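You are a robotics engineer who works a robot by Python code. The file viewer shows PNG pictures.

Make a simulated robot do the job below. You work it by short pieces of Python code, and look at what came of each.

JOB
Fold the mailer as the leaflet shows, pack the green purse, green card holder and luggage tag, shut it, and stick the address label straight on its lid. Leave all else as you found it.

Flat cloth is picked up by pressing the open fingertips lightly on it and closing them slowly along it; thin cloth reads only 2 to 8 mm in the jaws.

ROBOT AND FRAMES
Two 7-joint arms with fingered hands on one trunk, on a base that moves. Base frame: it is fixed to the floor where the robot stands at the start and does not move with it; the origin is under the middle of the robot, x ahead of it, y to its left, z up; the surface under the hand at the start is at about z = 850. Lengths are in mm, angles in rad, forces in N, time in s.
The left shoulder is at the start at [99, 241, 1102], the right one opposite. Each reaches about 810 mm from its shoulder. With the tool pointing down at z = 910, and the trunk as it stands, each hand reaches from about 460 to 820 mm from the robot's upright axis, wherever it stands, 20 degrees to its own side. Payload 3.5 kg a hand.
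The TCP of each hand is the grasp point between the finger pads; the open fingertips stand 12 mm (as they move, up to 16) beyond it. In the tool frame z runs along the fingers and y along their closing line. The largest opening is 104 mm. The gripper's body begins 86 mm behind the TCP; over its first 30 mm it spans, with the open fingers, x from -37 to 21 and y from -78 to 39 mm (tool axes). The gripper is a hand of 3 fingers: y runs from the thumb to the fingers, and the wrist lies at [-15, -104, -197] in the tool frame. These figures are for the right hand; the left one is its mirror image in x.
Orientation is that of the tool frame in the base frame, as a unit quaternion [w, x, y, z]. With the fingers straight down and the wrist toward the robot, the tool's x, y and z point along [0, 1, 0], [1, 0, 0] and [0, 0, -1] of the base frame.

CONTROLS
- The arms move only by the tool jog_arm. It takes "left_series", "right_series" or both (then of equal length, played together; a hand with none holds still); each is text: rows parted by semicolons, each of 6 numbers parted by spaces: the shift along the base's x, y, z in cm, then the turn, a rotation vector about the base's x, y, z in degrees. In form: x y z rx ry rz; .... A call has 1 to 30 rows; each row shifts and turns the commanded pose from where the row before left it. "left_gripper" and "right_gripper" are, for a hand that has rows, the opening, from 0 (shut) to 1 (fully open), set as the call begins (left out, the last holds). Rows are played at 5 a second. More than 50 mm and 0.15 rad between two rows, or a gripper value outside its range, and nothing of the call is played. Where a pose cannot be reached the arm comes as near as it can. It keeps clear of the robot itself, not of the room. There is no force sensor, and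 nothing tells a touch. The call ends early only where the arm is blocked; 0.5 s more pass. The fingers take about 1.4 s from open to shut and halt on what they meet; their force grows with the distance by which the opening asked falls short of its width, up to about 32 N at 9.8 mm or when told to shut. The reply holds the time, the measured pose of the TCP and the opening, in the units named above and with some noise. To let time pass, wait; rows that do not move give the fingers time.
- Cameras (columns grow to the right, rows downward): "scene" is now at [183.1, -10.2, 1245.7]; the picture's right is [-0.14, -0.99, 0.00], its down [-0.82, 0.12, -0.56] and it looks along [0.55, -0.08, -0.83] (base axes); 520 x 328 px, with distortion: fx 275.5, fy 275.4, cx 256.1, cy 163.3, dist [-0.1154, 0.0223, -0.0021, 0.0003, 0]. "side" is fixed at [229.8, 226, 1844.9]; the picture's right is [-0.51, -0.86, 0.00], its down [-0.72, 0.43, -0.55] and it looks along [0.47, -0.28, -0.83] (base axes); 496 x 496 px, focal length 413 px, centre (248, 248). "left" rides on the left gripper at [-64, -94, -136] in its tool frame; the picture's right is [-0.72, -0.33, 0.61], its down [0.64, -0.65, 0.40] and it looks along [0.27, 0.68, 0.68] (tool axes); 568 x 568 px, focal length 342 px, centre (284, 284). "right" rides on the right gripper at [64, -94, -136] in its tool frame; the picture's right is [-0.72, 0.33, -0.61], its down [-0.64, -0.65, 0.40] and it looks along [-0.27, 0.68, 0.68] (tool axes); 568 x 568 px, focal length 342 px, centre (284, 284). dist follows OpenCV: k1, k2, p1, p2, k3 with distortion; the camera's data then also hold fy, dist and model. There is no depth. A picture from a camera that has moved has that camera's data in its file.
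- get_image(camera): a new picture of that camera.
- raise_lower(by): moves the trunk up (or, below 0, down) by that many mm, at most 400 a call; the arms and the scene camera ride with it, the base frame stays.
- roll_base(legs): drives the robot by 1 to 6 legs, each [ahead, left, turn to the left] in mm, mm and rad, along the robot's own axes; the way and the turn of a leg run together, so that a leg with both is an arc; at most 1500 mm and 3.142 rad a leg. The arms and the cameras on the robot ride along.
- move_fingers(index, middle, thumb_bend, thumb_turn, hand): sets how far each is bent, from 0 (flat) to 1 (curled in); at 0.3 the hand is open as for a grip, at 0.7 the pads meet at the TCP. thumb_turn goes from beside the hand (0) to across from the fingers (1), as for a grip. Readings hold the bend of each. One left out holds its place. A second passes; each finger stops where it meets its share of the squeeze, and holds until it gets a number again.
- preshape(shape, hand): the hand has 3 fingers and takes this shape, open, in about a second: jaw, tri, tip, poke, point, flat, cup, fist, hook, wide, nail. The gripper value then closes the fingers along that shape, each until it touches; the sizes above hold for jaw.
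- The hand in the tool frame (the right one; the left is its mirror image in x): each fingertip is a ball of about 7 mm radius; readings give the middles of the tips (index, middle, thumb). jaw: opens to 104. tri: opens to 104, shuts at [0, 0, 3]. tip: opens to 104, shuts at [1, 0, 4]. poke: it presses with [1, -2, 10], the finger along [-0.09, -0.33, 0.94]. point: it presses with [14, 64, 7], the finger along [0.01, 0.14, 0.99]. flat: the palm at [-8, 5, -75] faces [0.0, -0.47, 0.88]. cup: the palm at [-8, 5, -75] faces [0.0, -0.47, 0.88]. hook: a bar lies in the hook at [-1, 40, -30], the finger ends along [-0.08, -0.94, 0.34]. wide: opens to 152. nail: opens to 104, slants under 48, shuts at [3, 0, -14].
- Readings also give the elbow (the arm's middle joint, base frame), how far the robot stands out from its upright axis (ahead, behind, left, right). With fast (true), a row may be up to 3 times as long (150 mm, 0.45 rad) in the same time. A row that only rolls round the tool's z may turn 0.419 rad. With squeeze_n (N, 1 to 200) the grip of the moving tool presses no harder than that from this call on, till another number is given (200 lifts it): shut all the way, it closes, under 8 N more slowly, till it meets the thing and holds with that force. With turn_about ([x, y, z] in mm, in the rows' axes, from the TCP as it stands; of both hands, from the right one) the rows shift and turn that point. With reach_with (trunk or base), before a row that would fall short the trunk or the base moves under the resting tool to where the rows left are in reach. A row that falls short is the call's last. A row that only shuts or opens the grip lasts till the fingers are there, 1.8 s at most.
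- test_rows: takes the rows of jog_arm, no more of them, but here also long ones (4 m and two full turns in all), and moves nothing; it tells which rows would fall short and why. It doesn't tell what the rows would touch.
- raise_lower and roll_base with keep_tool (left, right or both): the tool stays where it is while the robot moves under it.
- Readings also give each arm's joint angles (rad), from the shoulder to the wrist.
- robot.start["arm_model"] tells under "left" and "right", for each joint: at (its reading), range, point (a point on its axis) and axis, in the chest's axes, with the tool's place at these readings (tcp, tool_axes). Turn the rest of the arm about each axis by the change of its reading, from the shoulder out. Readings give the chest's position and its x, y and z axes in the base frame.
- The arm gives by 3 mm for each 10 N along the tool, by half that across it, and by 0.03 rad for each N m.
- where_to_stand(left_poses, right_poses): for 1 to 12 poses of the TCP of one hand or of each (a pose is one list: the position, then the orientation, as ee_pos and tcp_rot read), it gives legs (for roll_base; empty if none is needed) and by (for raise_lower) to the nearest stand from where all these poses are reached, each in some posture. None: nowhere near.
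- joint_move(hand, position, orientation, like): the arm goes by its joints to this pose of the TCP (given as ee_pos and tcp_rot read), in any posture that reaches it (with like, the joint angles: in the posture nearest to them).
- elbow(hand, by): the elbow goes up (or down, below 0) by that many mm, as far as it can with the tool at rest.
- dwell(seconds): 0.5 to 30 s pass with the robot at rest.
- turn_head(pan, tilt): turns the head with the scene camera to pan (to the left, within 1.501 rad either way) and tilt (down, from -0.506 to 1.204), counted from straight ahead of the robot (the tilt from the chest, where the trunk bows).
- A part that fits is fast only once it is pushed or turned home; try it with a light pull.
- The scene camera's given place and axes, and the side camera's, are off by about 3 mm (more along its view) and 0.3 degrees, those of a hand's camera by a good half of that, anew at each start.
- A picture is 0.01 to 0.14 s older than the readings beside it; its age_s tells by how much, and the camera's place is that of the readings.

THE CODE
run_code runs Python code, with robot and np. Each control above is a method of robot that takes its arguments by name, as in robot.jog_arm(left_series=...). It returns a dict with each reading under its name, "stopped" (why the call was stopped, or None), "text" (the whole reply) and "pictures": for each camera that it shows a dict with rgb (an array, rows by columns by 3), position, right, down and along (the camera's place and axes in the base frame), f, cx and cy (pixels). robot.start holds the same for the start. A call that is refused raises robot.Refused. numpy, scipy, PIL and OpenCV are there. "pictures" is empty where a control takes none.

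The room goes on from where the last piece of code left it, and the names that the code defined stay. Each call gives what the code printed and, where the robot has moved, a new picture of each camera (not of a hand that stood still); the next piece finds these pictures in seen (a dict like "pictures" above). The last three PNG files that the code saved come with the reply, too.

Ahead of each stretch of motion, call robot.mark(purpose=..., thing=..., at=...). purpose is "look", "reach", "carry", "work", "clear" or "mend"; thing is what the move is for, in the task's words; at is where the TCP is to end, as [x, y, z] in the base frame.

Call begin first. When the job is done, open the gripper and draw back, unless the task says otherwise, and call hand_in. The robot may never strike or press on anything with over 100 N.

Request:
begin()

```text
The code runs in /workdir/runs/start0.
clock: 0.0
left_ee_pos: [424.6, 285.1, 1103.5]
left_tcp_rot: [0.0, 0.707, 0.708, -0.001]
left_finger_gap: 103.4
left_shape: jaw
left_bend: [0.3, 0.3, 0.3, 0.97]
left_fingertips: [[-6.1, 57.3, 2.9], [10.9, 58.3, 4.4], [-0.2, -59.4, 2.0]]
left_joint angles: [1.7, 1.066, -0.593, 2.246, 1.487, -2.011, 0.993]
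left_elbow: [262.7, 495.4, 1108.6]
right_ee_pos: [499.1, -170.4, 1087.3]
right_tcp_rot: [0.0, 0.707, 0.708, 0.0]
right_finger_gap: 103.6
right_shape: jaw
right_bend: [0.3, 0.3, 0.3, 0.97]
right_fingertips: [[5.9, 56.9, 3.3], [-11.2, 59.4, 3.6], [0.0, -59.2, 1.7]]
right_joint angles: [1.784, 0.649, -0.871, 2.046, 1.199, -2.011, 1.127]
right_elbow: [352.0, -405.1, 1116.2]
trunk travel left (down, up): [-200.0, 554.0]
robot x, y, heading: [-1.9, -2.1, 0.004]
stands out: [575.0, 240.0, 573.0, 479.0]
chest position: [79.0, 0.8, 1106.1]
chest axes: [[0.9752, 0.0, -0.2213], [0.0, 1.0, 0.0], [0.2213, 0.0, 0.9752]]
head pan, tilt: [-0.143, 0.976]
at 0 s; pictures: scene, right, left, side
```

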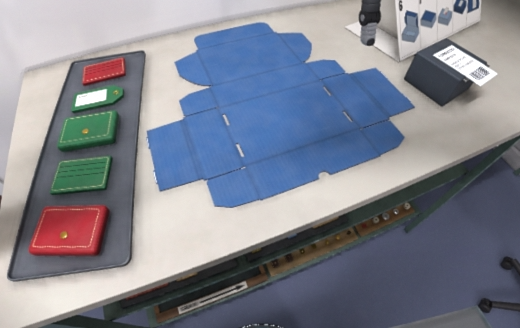

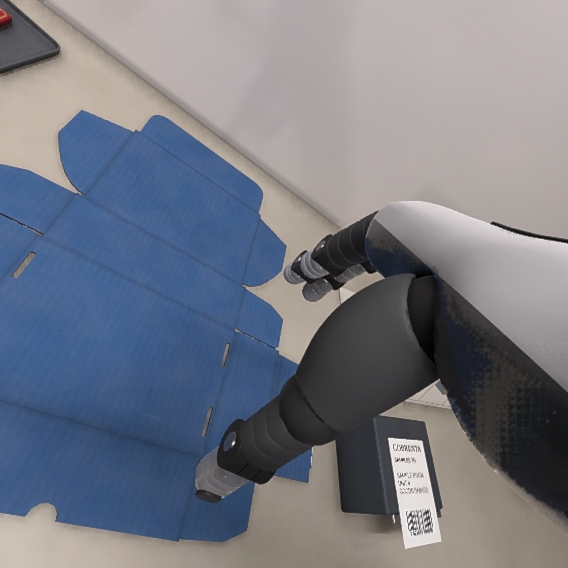

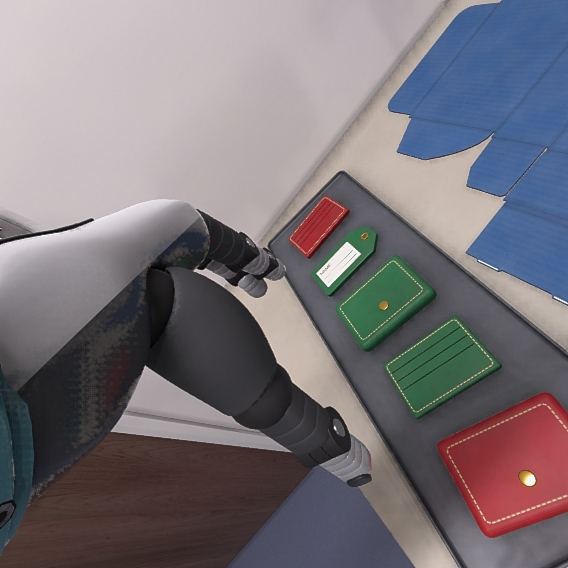

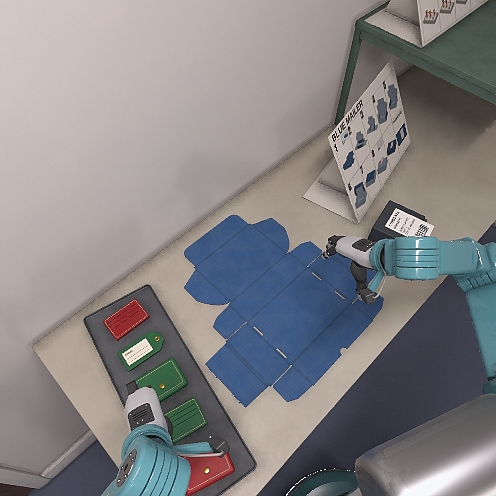

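```python
import numpy as np, cv2, json
from PIL import Image
print(robot.start.keys())
for k,v in robot.start.items():
    if k not in('pictures','text'): print(k, v)
for c,p in robot.start['pictures'].items():
    print(c,{k:(v if k!='rgb' else v.shape) for k,v in p.items()})
def save(p,name,box=None,s=2):
    im=p['rgb'] if isinstance(p,dict) else p
    if box: im=im[box[1]:box[3],box[0]:box[2]]
    im=cv2.resize(im,None,fx=s,fy=s,interpolation=cv2.INTER_CUBIC)
    Image.fromarray(im).save(name)
P=robot.start['pictures']
save(P['side'],'a.png',(290,50,450,260),6)
save(P['scene'],'b.png',None,3)
print([m for m in dir(robot) if not m.startswith('_')])
```

```text
dict_keys(['stopped', 'text', 'clock', 'left_ee_pos', 'left_tcp_rot', 'left_finger_gap', 'left_shape', 'left_bend', 'left_fingertips', 'left_joint angles', 'left_elbow', 'right_ee_pos', 'right_tcp_rot', 'right_finger_gap', 'right_shape', 'right_bend', 'right_fingertips', 'right_joint angles', 'right_elbow', 'trunk travel left (down, up)', 'robot x, y, heading', 'stands out', 'chest position', 'chest axes', 'head pan, tilt', 'pictures', 'arm_model'])
stopped None
clock 0.0
left_ee_pos [424.6, 285.1, 1103.5]
left_tcp_rot [0.0, 0.707, 0.708, -0.001]
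left_finger_gap 103.4
left_shape jaw
left_bend [0.3, 0.3, 0.3, 0.97]
left_fingertips [[-6.1, 57.3, 2.9], [10.9, 58.3, 4.4], [-0.2, -59.4, 2.0]]
left_joint angles [1.7, 1.066, -0.593, 2.246, 1.487, -2.011, 0.993]
left_elbow [262.7, 495.4, 1108.6]
right_ee_pos [499.1, -170.4, 1087.3]
right_tcp_rot [0.0, 0.707, 0.708, 0.0]
right_finger_gap 103.6
right_shape jaw
right_bend [0.3, 0.3, 0.3, 0.97]
right_fingertips [[5.9, 56.9, 3.3], [-11.2, 59.4, 3.6], [0.0, -59.2, 1.7]]
right_joint angles [1.784, 0.649, -0.871, 2.046, 1.199, -2.011, 1.127]
right_elbow [352.0, -405.1, 1116.2]
trunk travel left (down, up) [-200.0, 554.0]
robot x, y, heading [-1.9, -2.1, 0.004]
stands out [575.0, 240.0, 573.0, 479.0]
chest position [79.0, 0.8, 1106.1]
chest axes [[0.9752, 0.0, -0.2213], [0.0, 1.0, 0.0], [0.2213, 0.0, 0.9752]]
head pan, tilt [-0.143, 0.976]
arm_model {'left': {'at': [1.70082, 1.06587, -0.59271, 2.24711, 1.48615, -2.0101, 0.99379], 'range': [[-1.15192, 2.96706], [-0.40143, 2.56563], [-2.56563, 2.56563], [0.03491, 2.51327], [-2.86234, 2.86234], [-2.00713, 2.00713], [-3.00197, 3.00197]], 'point': [[20.0, 173.5, 0.0], [20.0, 240.5, 0.0], [63.4, 319.7, 5.7], [175.5, 496.7, 44.4], [192.5, 443.9, 119.7], [191.4, 300.3, 243.1], [233.4, 300.3, 207.6]], 'axis': [[0.0, -1.0, 0.0], [-0.1296, 0.0, 0.9916], [-0.4796, -0.8752, -0.0627], [0.7922, -0.4012, -0.4598], [0.006, 0.7585, -0.6516], [-0.541, -0.5456, -0.64], [-0.7637, -0.0001, 0.6456]], 'slides': [False, False, False, False, False, False, False], 'tcp': [336.9, 285.2, 73.9], 'tool_axes': [[-0.0001, 1.0, 0.0], [0.9752, 0.0001, 0.2214], [0.2214, 0.0, -0.9752]]}, 'right': {'at': [1.78303, 0.64926, -0.8704, 2.04483, 1.19974, -2.00992, 1.12731], 'range': [[-1.15192, 2.96706], [-0.40143, 2.56563], [-2.56563, 2.56563], [0.03491, 2.51327], [-2.86234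, 2.86234], [-2.00713, 2.00713], [-3.00197, 3.00197]], 'point': [[20.0, -173.5, 0.0], [20.0, -240.5, 0.0], [90.5, -295.2, 15.2], [263.9, -405.4, 71.5], [281.4, -340.0, 136.2], [267.3, -185.1, 244.2], [309.3, -185.1, 208.7]], 'axis': [[0.0, -1.0, 0.0], [0.2107, 0.0, -0.9776], [0.7787, -0.6046, 0.1678], [-0.542, -0.5134, 0.6653], [-0.0742, 0.8178, 0.5707], [0.5836, -0.4284, 0.6898], [0.7635, 0.0, -0.6459]], 'slides': [False, False, False, False, False, False, False], 'tcp': [412.8, -170.1, 74.9], 'tool_axes': [[-0.0004, 1.0, -0.0005], [0.9753, 0.0006, 0.221], [0.221, -0.0004, -0.9753]]}}
scene {'position': array([ 183.1,  -10.2, 1245.7]), 'right': array([-0.1433, -0.9897,  0.    ]), 'down': array([-0.8196,  0.1187, -0.5604]), 'along': array([ 0.5547, -0.0803, -0.8282]), 'f': 275.5, 'cx': 256.1, 'cy': 163.3, 'fy': 275.4, 'dist': array([-0.1154,  0.0223, -0.0021,  0.0003,  0.    ]), 'model': 'radial', 'age_s': 0.035, 'rgb': (328, 520, 3)}
right {'position': array([ 405.8, -105.8, 1224. ]), 'right': array([ 0.3265, -0.7189,  0.6135]), 'down': array([-0.6517, -0.6415, -0.4047]), 'along': array([ 0.6845, -0.2677, -0.6781]), 'f': 342.4, 'cx': 284.0, 'cy': 284.0, 'age_s': 0.039, 'rgb': (568, 568, 3)}
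left {'position': array([ 329.5,  221.2, 1238.4]), 'right': array([-0.3255, -0.719 , -0.6141]), 'down': array([-0.6515,  0.6412, -0.4054]), 'along': array([ 0.6852,  0.268 , -0.6772]), 'f': 342.4, 'cx': 284.0, 'cy': 284.0, 'age_s': 0.044, 'rgb': (568, 568, 3)}
side {'position': array([ 229.8,  226. , 1844.9]), 'right': array([-0.511 , -0.8596,  0.    ]), 'down': array([-0.7174,  0.4265, -0.5509]), 'along': array([ 0.4735, -0.2815, -0.8346]), 'f': 413.0, 'cx': 248.0, 'cy': 248.0, 'age_s': 0.046, 'rgb': (496, 496, 3)}
['Refused', 'start']
at 0 s; pictures: a.png, b.png
```

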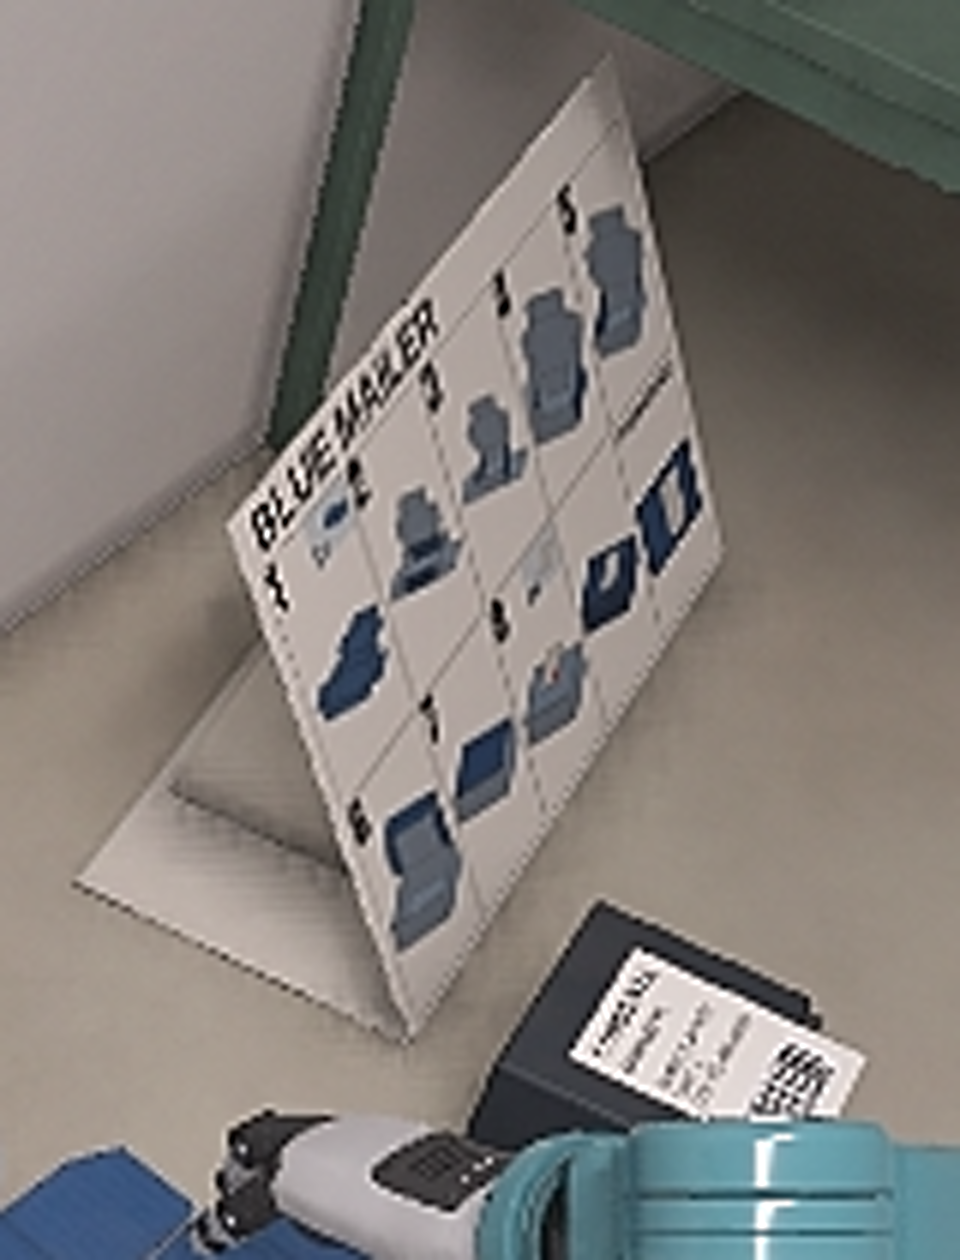

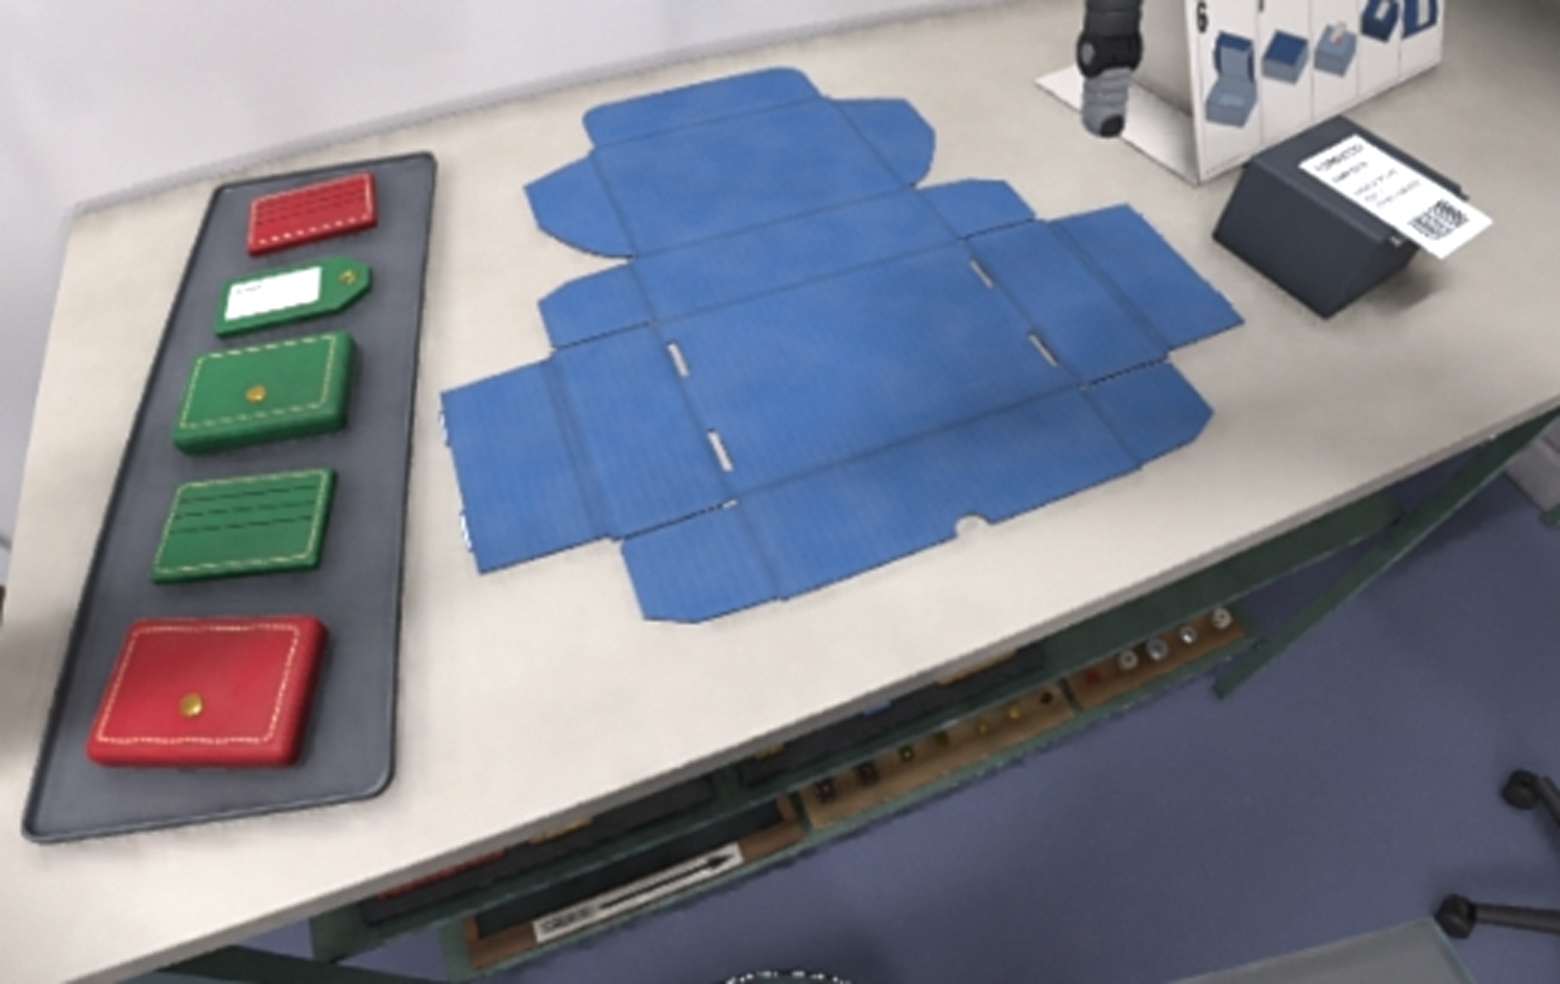

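```python
from scipy.spatial.transform import Rotation as Rot
def proj(p,X):
    X=np.asarray(X,float); d=X-p['position']
    x=d@p['right']; y=d@p['down']; z=d@p['along']
    x=x/z; y=y/z
    if 'dist' in p and p['dist'] is not None:
        k1,k2,p1,p2,k3=p['dist']; r2=x*x+y*y
        rad=1+k1*r2+k2*r2**2+k3*r2**3
        x,y=x*rad+2*p1*x*y+p2*(r2+2*x*x), y*rad+p1*(r2+2*y*y)+2*p2*x*y
    return np.stack([p['cx']+p['f']*x,p['cy']+p.get('fy',p['f'])*y],-1)
def ray(p,u,v):
    x=(u-p['cx'])/p['f']; y=(v-p['cy'])/p.get('fy',p['f'])
    if 'dist' in p and p['dist'] is not None:
        k1,k2,p1,p2,k3=p['dist']; x0,y0=x,y
        for _ in range(30):
            r2=x*x+y*y; rad=1+k1*r2+k2*r2**2+k3*r2**3
            x=(x0-(2*p1*x*y+p2*(r2+2*x*x)))/rad; y=(y0-(p1*(r2+2*y*y)+2*p2*x*y))/rad
    d=x*p['right']+y*p['down']+p['along']
    return d/np.linalg.norm(d)
def bp(p,u,v,z=850):
    d=ray(p,u,v); t=(z-p['position'][2])/d[2]
    return p['position']+t*d
def tri(obs):
    A=np.zeros((3,3));b=np.zeros(3)
    for p,u,v in obs:
        d=ray(p,u,v); M=np.eye(3)-np.outer(d,d); A+=M; b+=M@p['position']
    X=np.linalg.solve(A,b)
    return X,[float(np.linalg.norm(np.cross(X-p['position'],ray(p,u,v)))) for p,u,v in obs]
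def ortho(p,xr,yr,z=850,s=2,grid=50):
    # image up = +x, image left = +y
    xs=np.arange(xr[1],xr[0],-1/s); ys=np.arange(yr[1],yr[0],-1/s)
    X,Y=np.meshgrid(xs,ys,indexing='ij')
    uv=proj(p,np.stack([X,Y,np.full_like(X,z)],-1)).astype(np.float32)
    im=cv2.remap(p['rgb'],uv[...,0]-0.5*OFF,uv[...,1]-0.5*OFF,cv2.INTER_CUBIC).copy()
    if grid:
        for x in range(int(np.ceil(xr[0]/grid)*grid),int(xr[1]),grid):
            r=int(round((xr[1]-x)*s)); 
            if 0<=r<im.shape[0]:
                im[r,::4]=(255,255,0); cv2.putText(im,str(x),(2,r-2),0,0.45,(255,0,0),1)
        for y in range(int(np.ceil(yr[0]/grid)*grid),int(yr[1]),grid):
            c=int(round((yr[1]-y)*s))
            if 0<=c<im.shape[1]:
                im[::4,c]=(255,255,0); cv2.putText(im,str(y),(c+2,12),0,0.45,(255,0,0),1)
    return im
OFF=1
def avg(cam,n=6):
    ps=[robot.get_image(camera=cam)['pictures'][cam] for _ in range(n)]
    p=dict(ps[-1]); p['rgb']=np.mean([q['rgb'].astype(float) for q in ps],0).round().astype(np.uint8)
    return p
for i,c in enumerate(['scene','side','right']):
    Image.fromarray(ortho(P[c],(300,900),(-450,450),851,1.6)).save(f'o{i}.png')
```

```text
at 0 s; pictures: o0.png, o1.png, o2.png
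```

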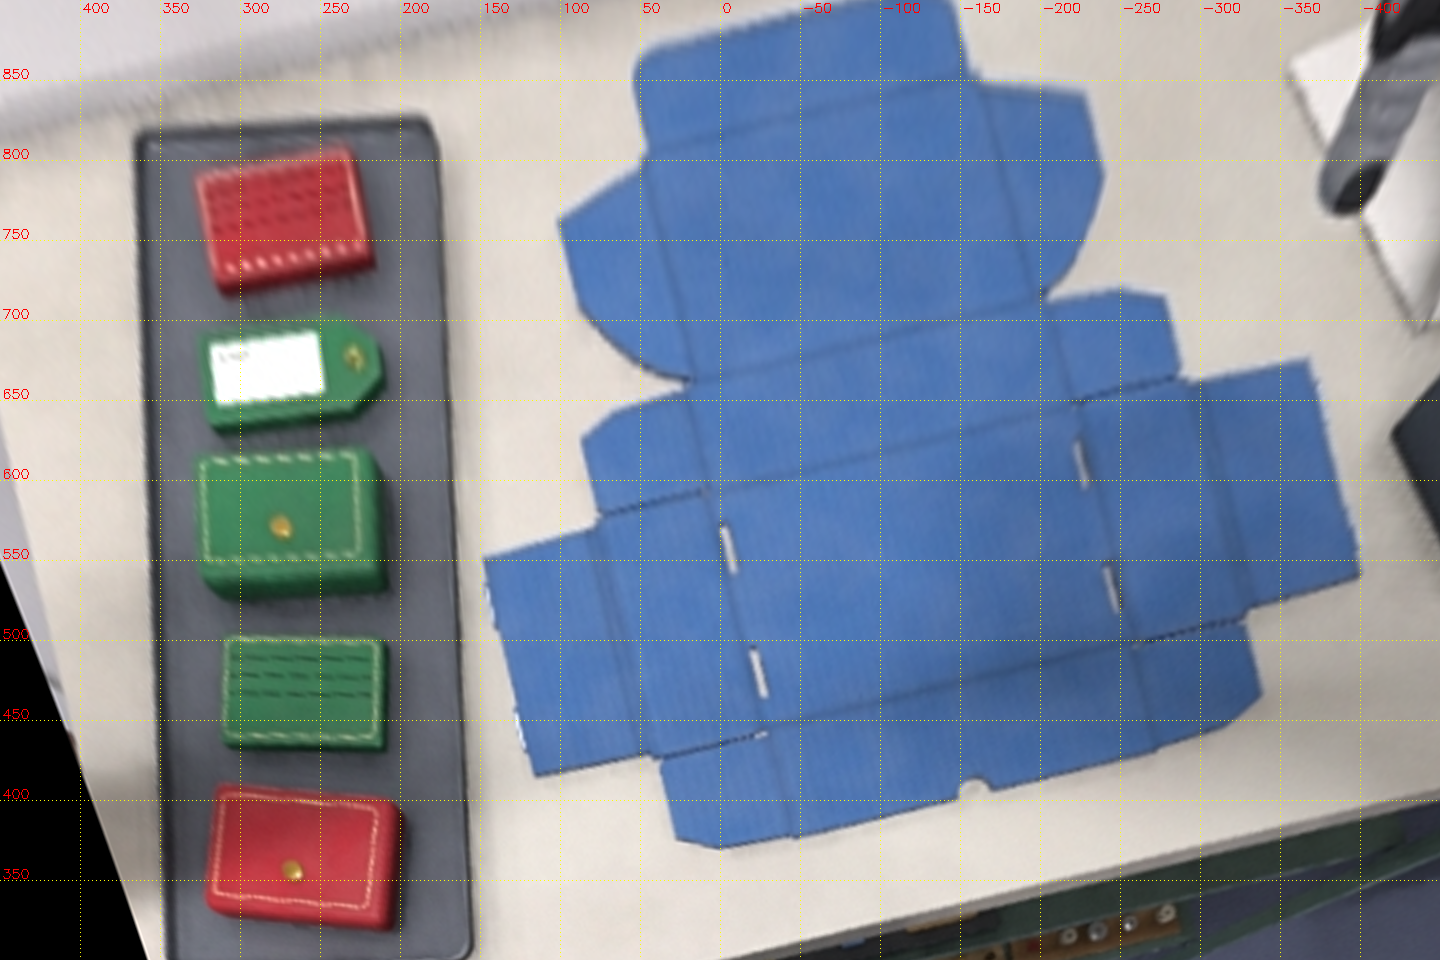

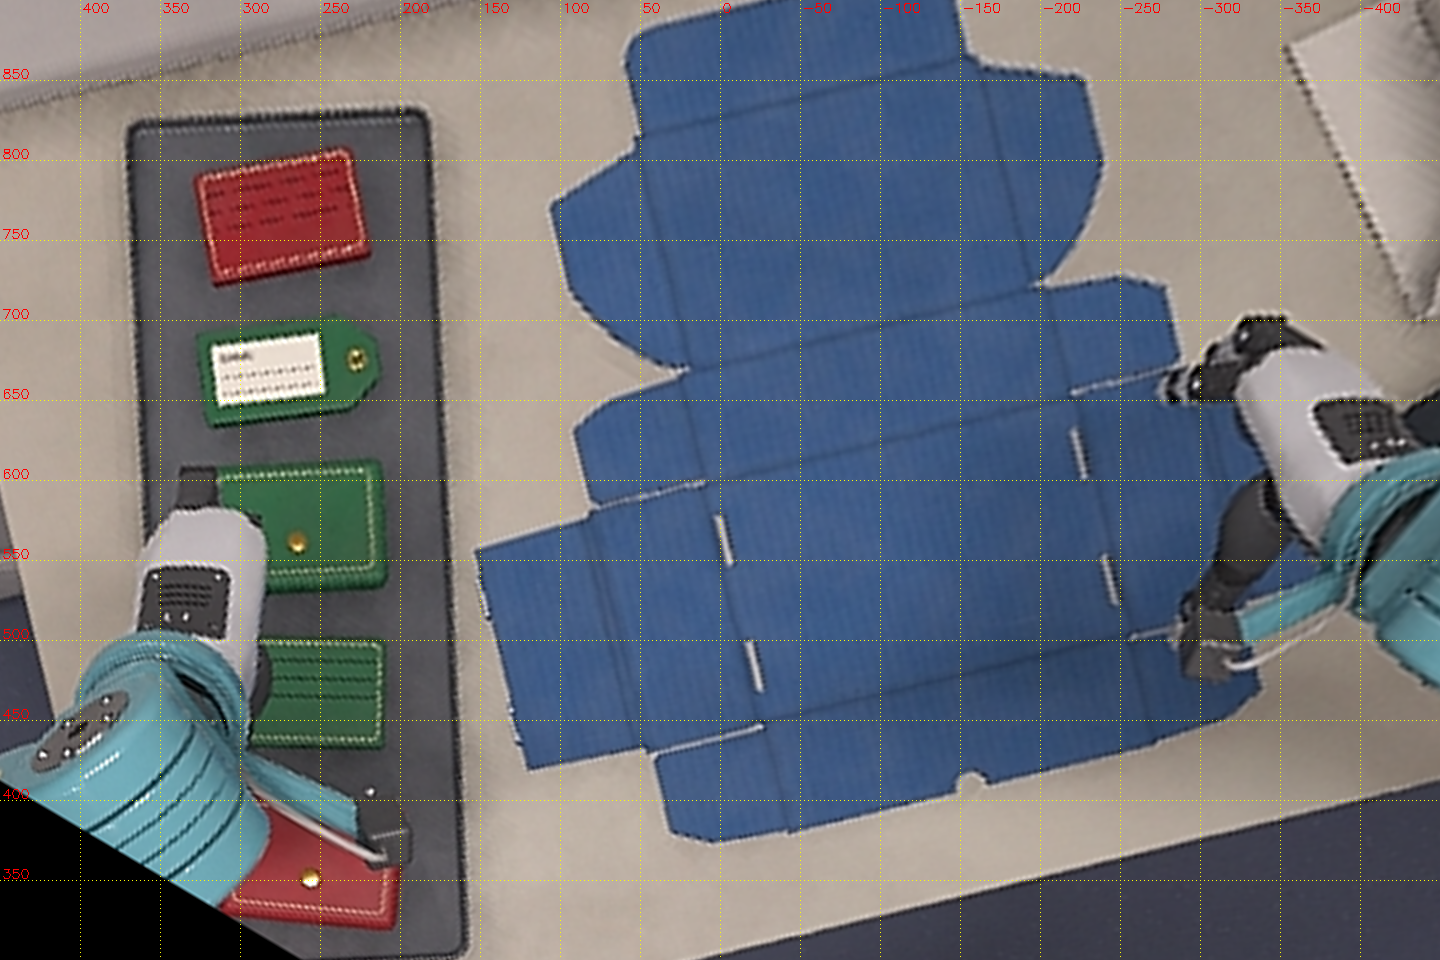

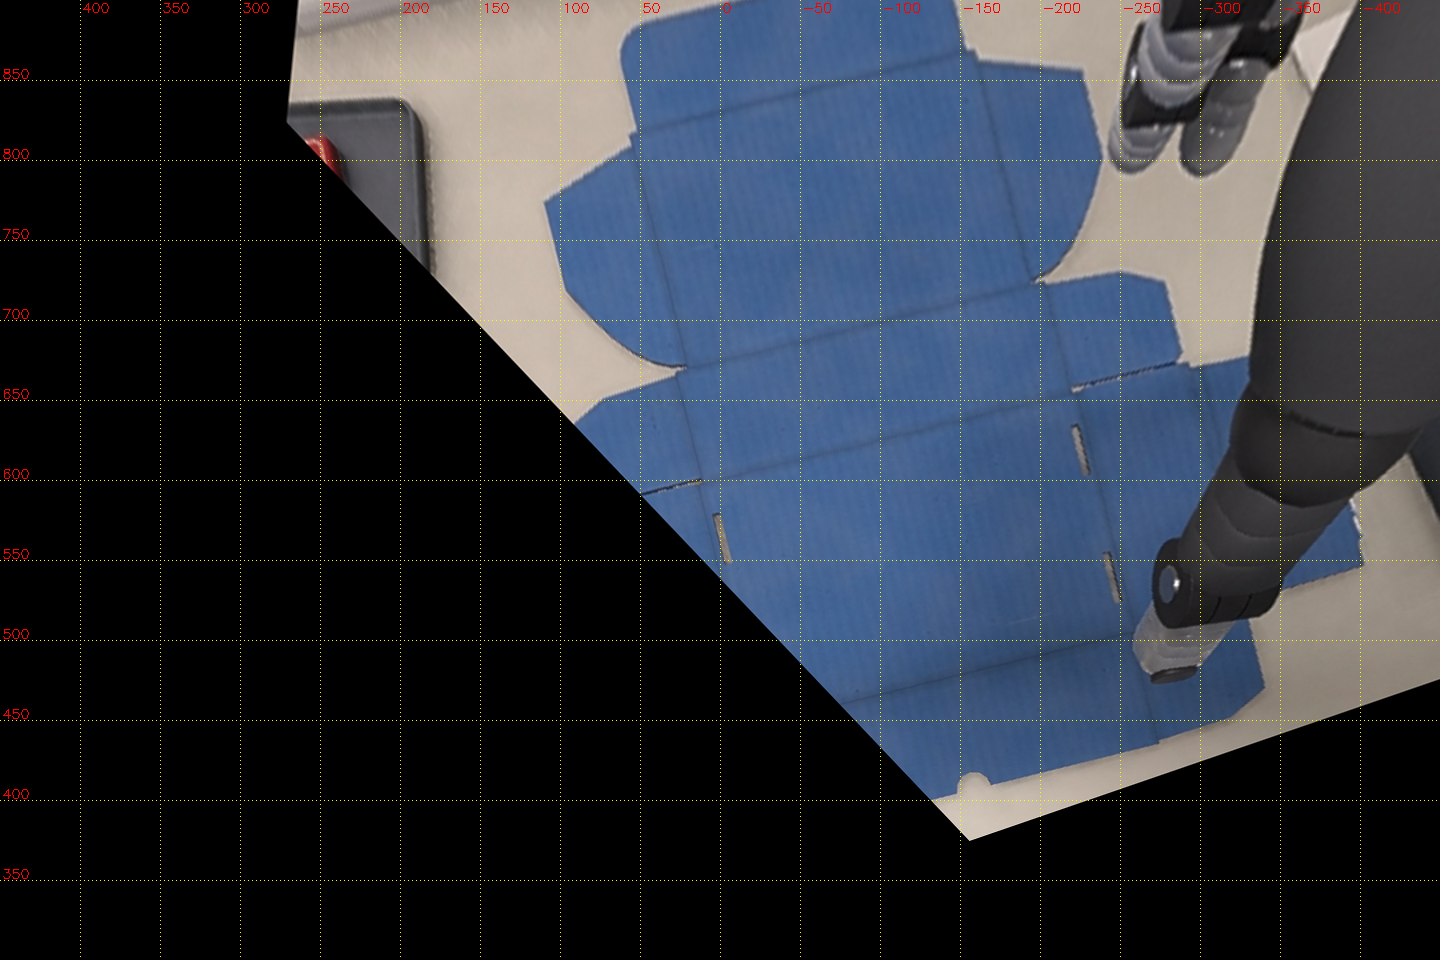

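```python
robot.mark(purpose="look",thing="leaflet",at=[499,-170,1087])
r=robot.turn_head(pan=-0.78,tilt=0.5)
print(r['text'])
p=avg('scene',8); save(p,'a.png',None,3)
```

```text
clock: 1.4
left_ee_pos: [424.6, 285.1, 1103.5]
left_tcp_rot: [0.0, 0.707, 0.708, -0.001]
left_finger_gap: 103.4
left_shape: jaw
left_bend: [0.3, 0.3, 0.3, 0.97]
left_fingertips: [[-6.1, 57.3, 2.9], [10.9, 58.3, 4.4], [-0.2, -59.4, 2.0]]
left_joint angles: [1.7, 1.066, -0.593, 2.246, 1.487, -2.011, 0.993]
left_elbow: [262.7, 495.4, 1108.6]
right_ee_pos: [499.1, -170.4, 1087.3]
right_tcp_rot: [0.0, 0.707, 0.708, 0.0]
right_finger_gap: 103.6
right_shape: jaw
right_bend: [0.3, 0.3, 0.3, 0.97]
right_fingertips: [[5.9, 56.9, 3.3], [-11.2, 59.4, 3.6], [0.0, -59.2, 1.7]]
right_joint angles: [1.784, 0.649, -0.871, 2.046, 1.199, -2.011, 1.127]
right_elbow: [352.0, -405.1, 1116.2]
trunk travel left (down, up): [-200.0, 554.0]
robot x, y, heading: [-1.9, -2.1, 0.004]
stands out: [575.0, 240.0, 573.0, 479.0]
chest position: [79.0, 0.8, 1106.1]
chest axes: [[0.9752, 0.0, -0.2213], [0.0, 1.0, 0.0], [0.2213, 0.0, 0.9752]]
head pan, tilt: [-0.78, 0.501]
at 1 s; pictures: scene, side, a.png
```

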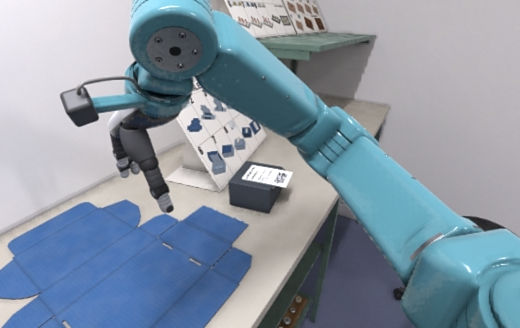

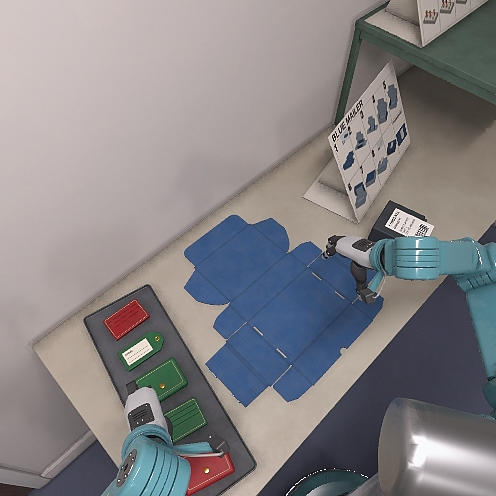

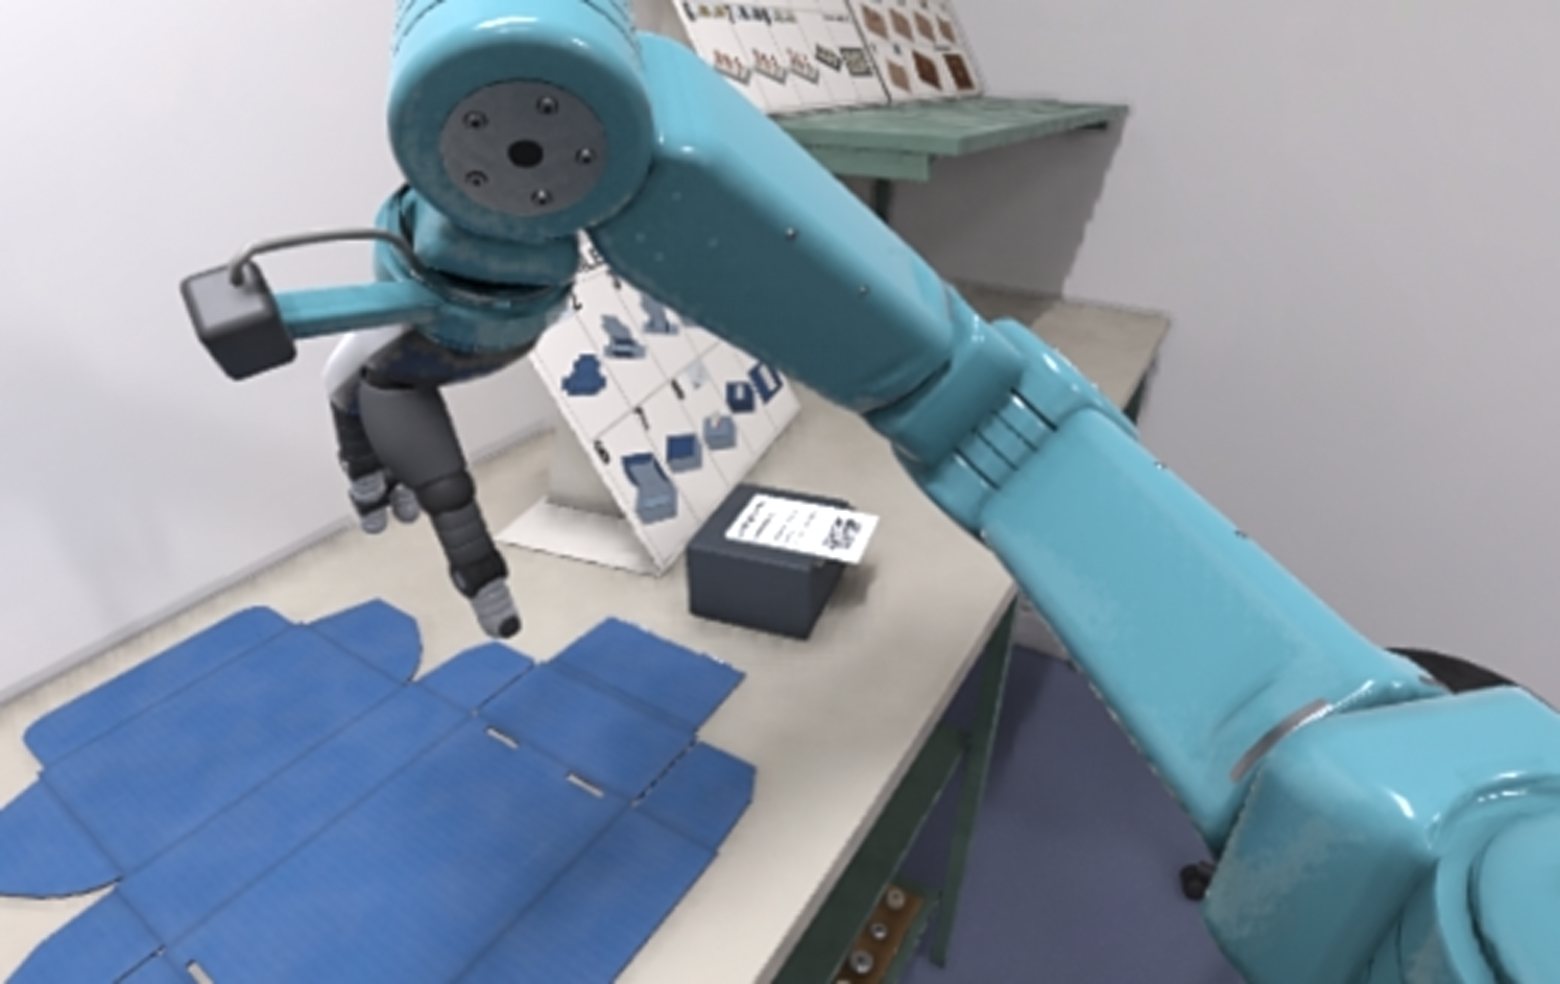

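```python
ps=avg('side',10)
BL=bp(ps,358,223.8,852);BR=bp(ps,410.3,141.7,852)
print(BL,BR,np.linalg.norm(BL-BR))
e=(BR-BL)/np.linalg.norm(BR-BL)
# top-left: on the ray, with (TL-BL).e=0
d=ray(ps,327.7,137.5); t=((BL-ps['position'])@e)/(d@e); TL=ps['position']+t*d
d=ray(ps,391.7,59.5); t=((BR-ps['position'])@e)/(d@e); TR=ps['position']+t*d
print(TL,TR)
print(tri([(ps,358,223.8),(p,660/3,573/3)]), tri([(ps,410.3,141.7),(p,800/3,408/3)]))
H=cv2.getPerspectiveTransform(np.float32([[327.7,137.5],[391.7,59.5],[410.3,141.7],[358,223.8]])-0.5,np.float32([[0,0],[1400,0],[1400,1000],[0,1000]]))
Image.fromarray(cv2.warpPerspective(ps['rgb'],H,(1400,1000),flags=cv2.INTER_CUBIC)).save('a.png')
```

```text
[ 699.3645009  -436.62687325  852.        ] [ 885.23404573 -818.88365913  852.        ] 425.05027707402536
[ 833.0850486  -371.60624248 1113.50119555] [1017.83497089 -754.40743656 1107.41822574]
(array([ 701.26938797, -439.98232674,  847.9596825 ]), [0.5656593968785036, 0.5656593968786319]) (array([ 894.00384349, -834.09235781,  838.42747818]), [0.7806380742338913, 0.7806380742335859])
at 1 s; pictures: a.png
```

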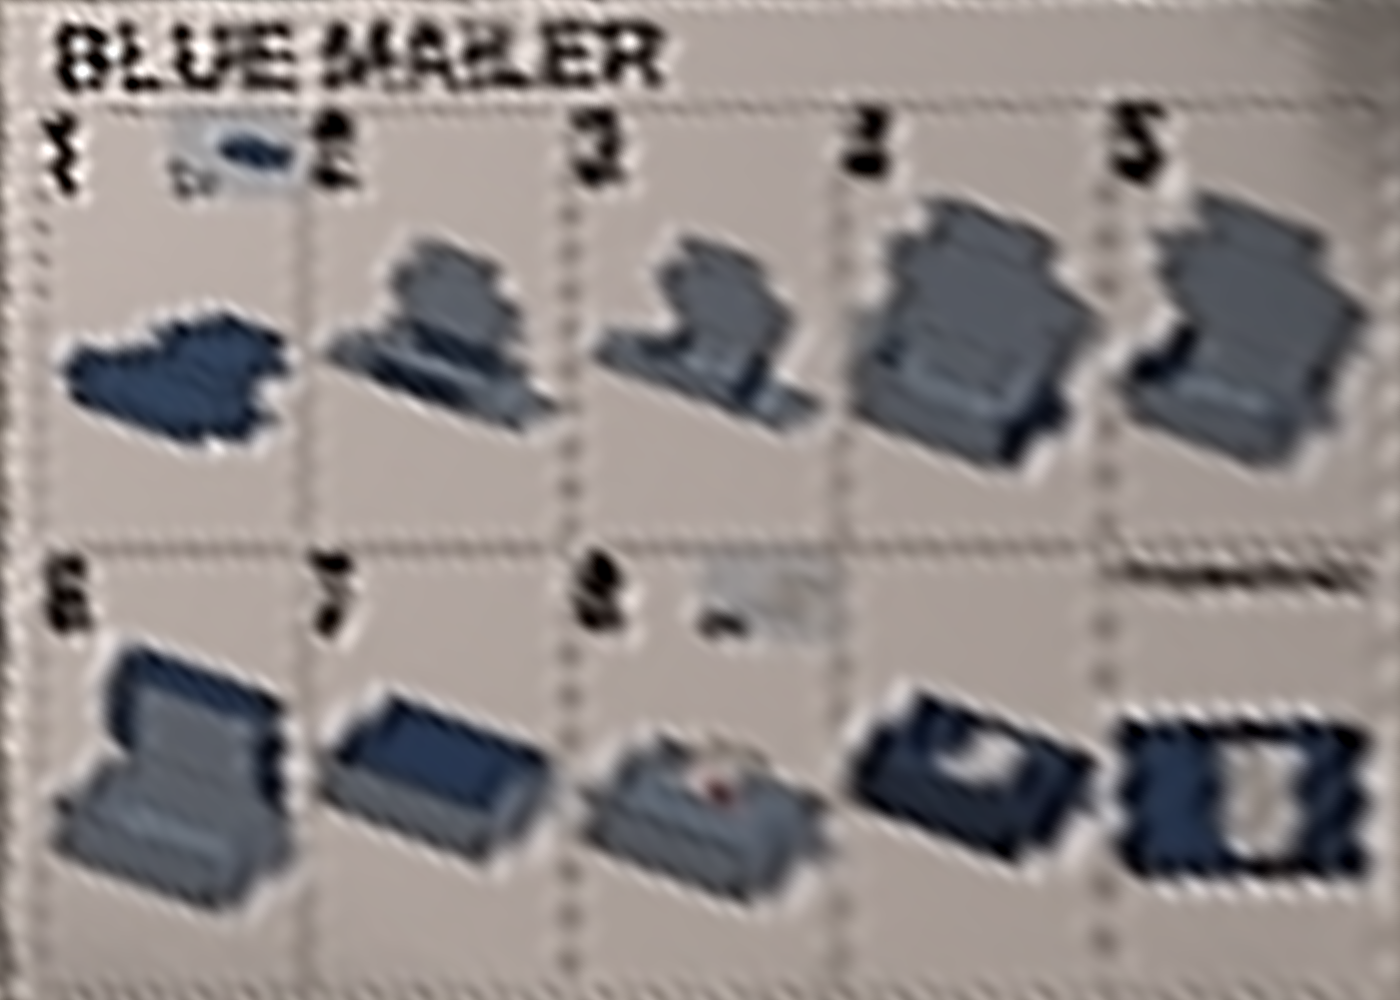

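```python
pr=avg('right',10); pl=avg('left',10)
class Fr:
    def __init__(s,o,ang):
        s.o=np.array(o,float); s.a=ang; s.R=Rot.from_euler('z',ang,degrees=True).as_matrix()
    def w(s,p): return s.o+np.asarray(p,float)@s.R.T
    def l(s,p): return (np.asarray(p,float)-s.o)@s.R
B=Fr([552,-124.5,850],13.8)
def orthoB(p,F,xr,yr,z=2,s=2,grid=20,col=(255,255,0)):
    xs=np.arange(xr[1],xr[0],-1/s); ys=np.arange(yr[1],yr[0],-1/s)
    X,Y=np.meshgrid(xs,ys,indexing='ij')
    uv=proj(p,F.w(np.stack([X,Y,np.full_like(X,z)],-1))).astype(np.float32)
    im=cv2.remap(p['rgb'],uv[...,0]-0.5,uv[...,1]-0.5,cv2.INTER_CUBIC).copy()
    if grid:
        for x in range(int(np.ceil(xr[0]/grid)*grid),int(xr[1]),grid):
            r=int(round((xr[1]-x)*s)); 
            if 0<=r<im.shape[0]:
                im[r,::6]=col; cv2.putText(im,str(x),(2,r-2),0,0.4,(255,0,0),1)
        for y in range(int(np.ceil(yr[0]/grid)*grid),int(yr[1]),grid):
            c=int(round((yr[1]-y)*s))
            if 0<=c<im.shape[1]:
                im[::6,c]=col; cv2.putText(im,str(y),(c+2,12),0,0.4,(255,0,0),1)
    return im
def sv(im,n): Image.fromarray(im).save(n)
sv(orthoB(pr,B,(-180,380),(-300,300),2,2.5),'o0.png')
sv(orthoB(pl,B,(-180,380),(-300,300),2,2.5),'o1.png')
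sv(orthoB(ps,B,(-180,380),(-300,300),2,2.5),'o2.png')
```

```text
at 1 s; pictures: o0.png, o1.png, o2.png
```

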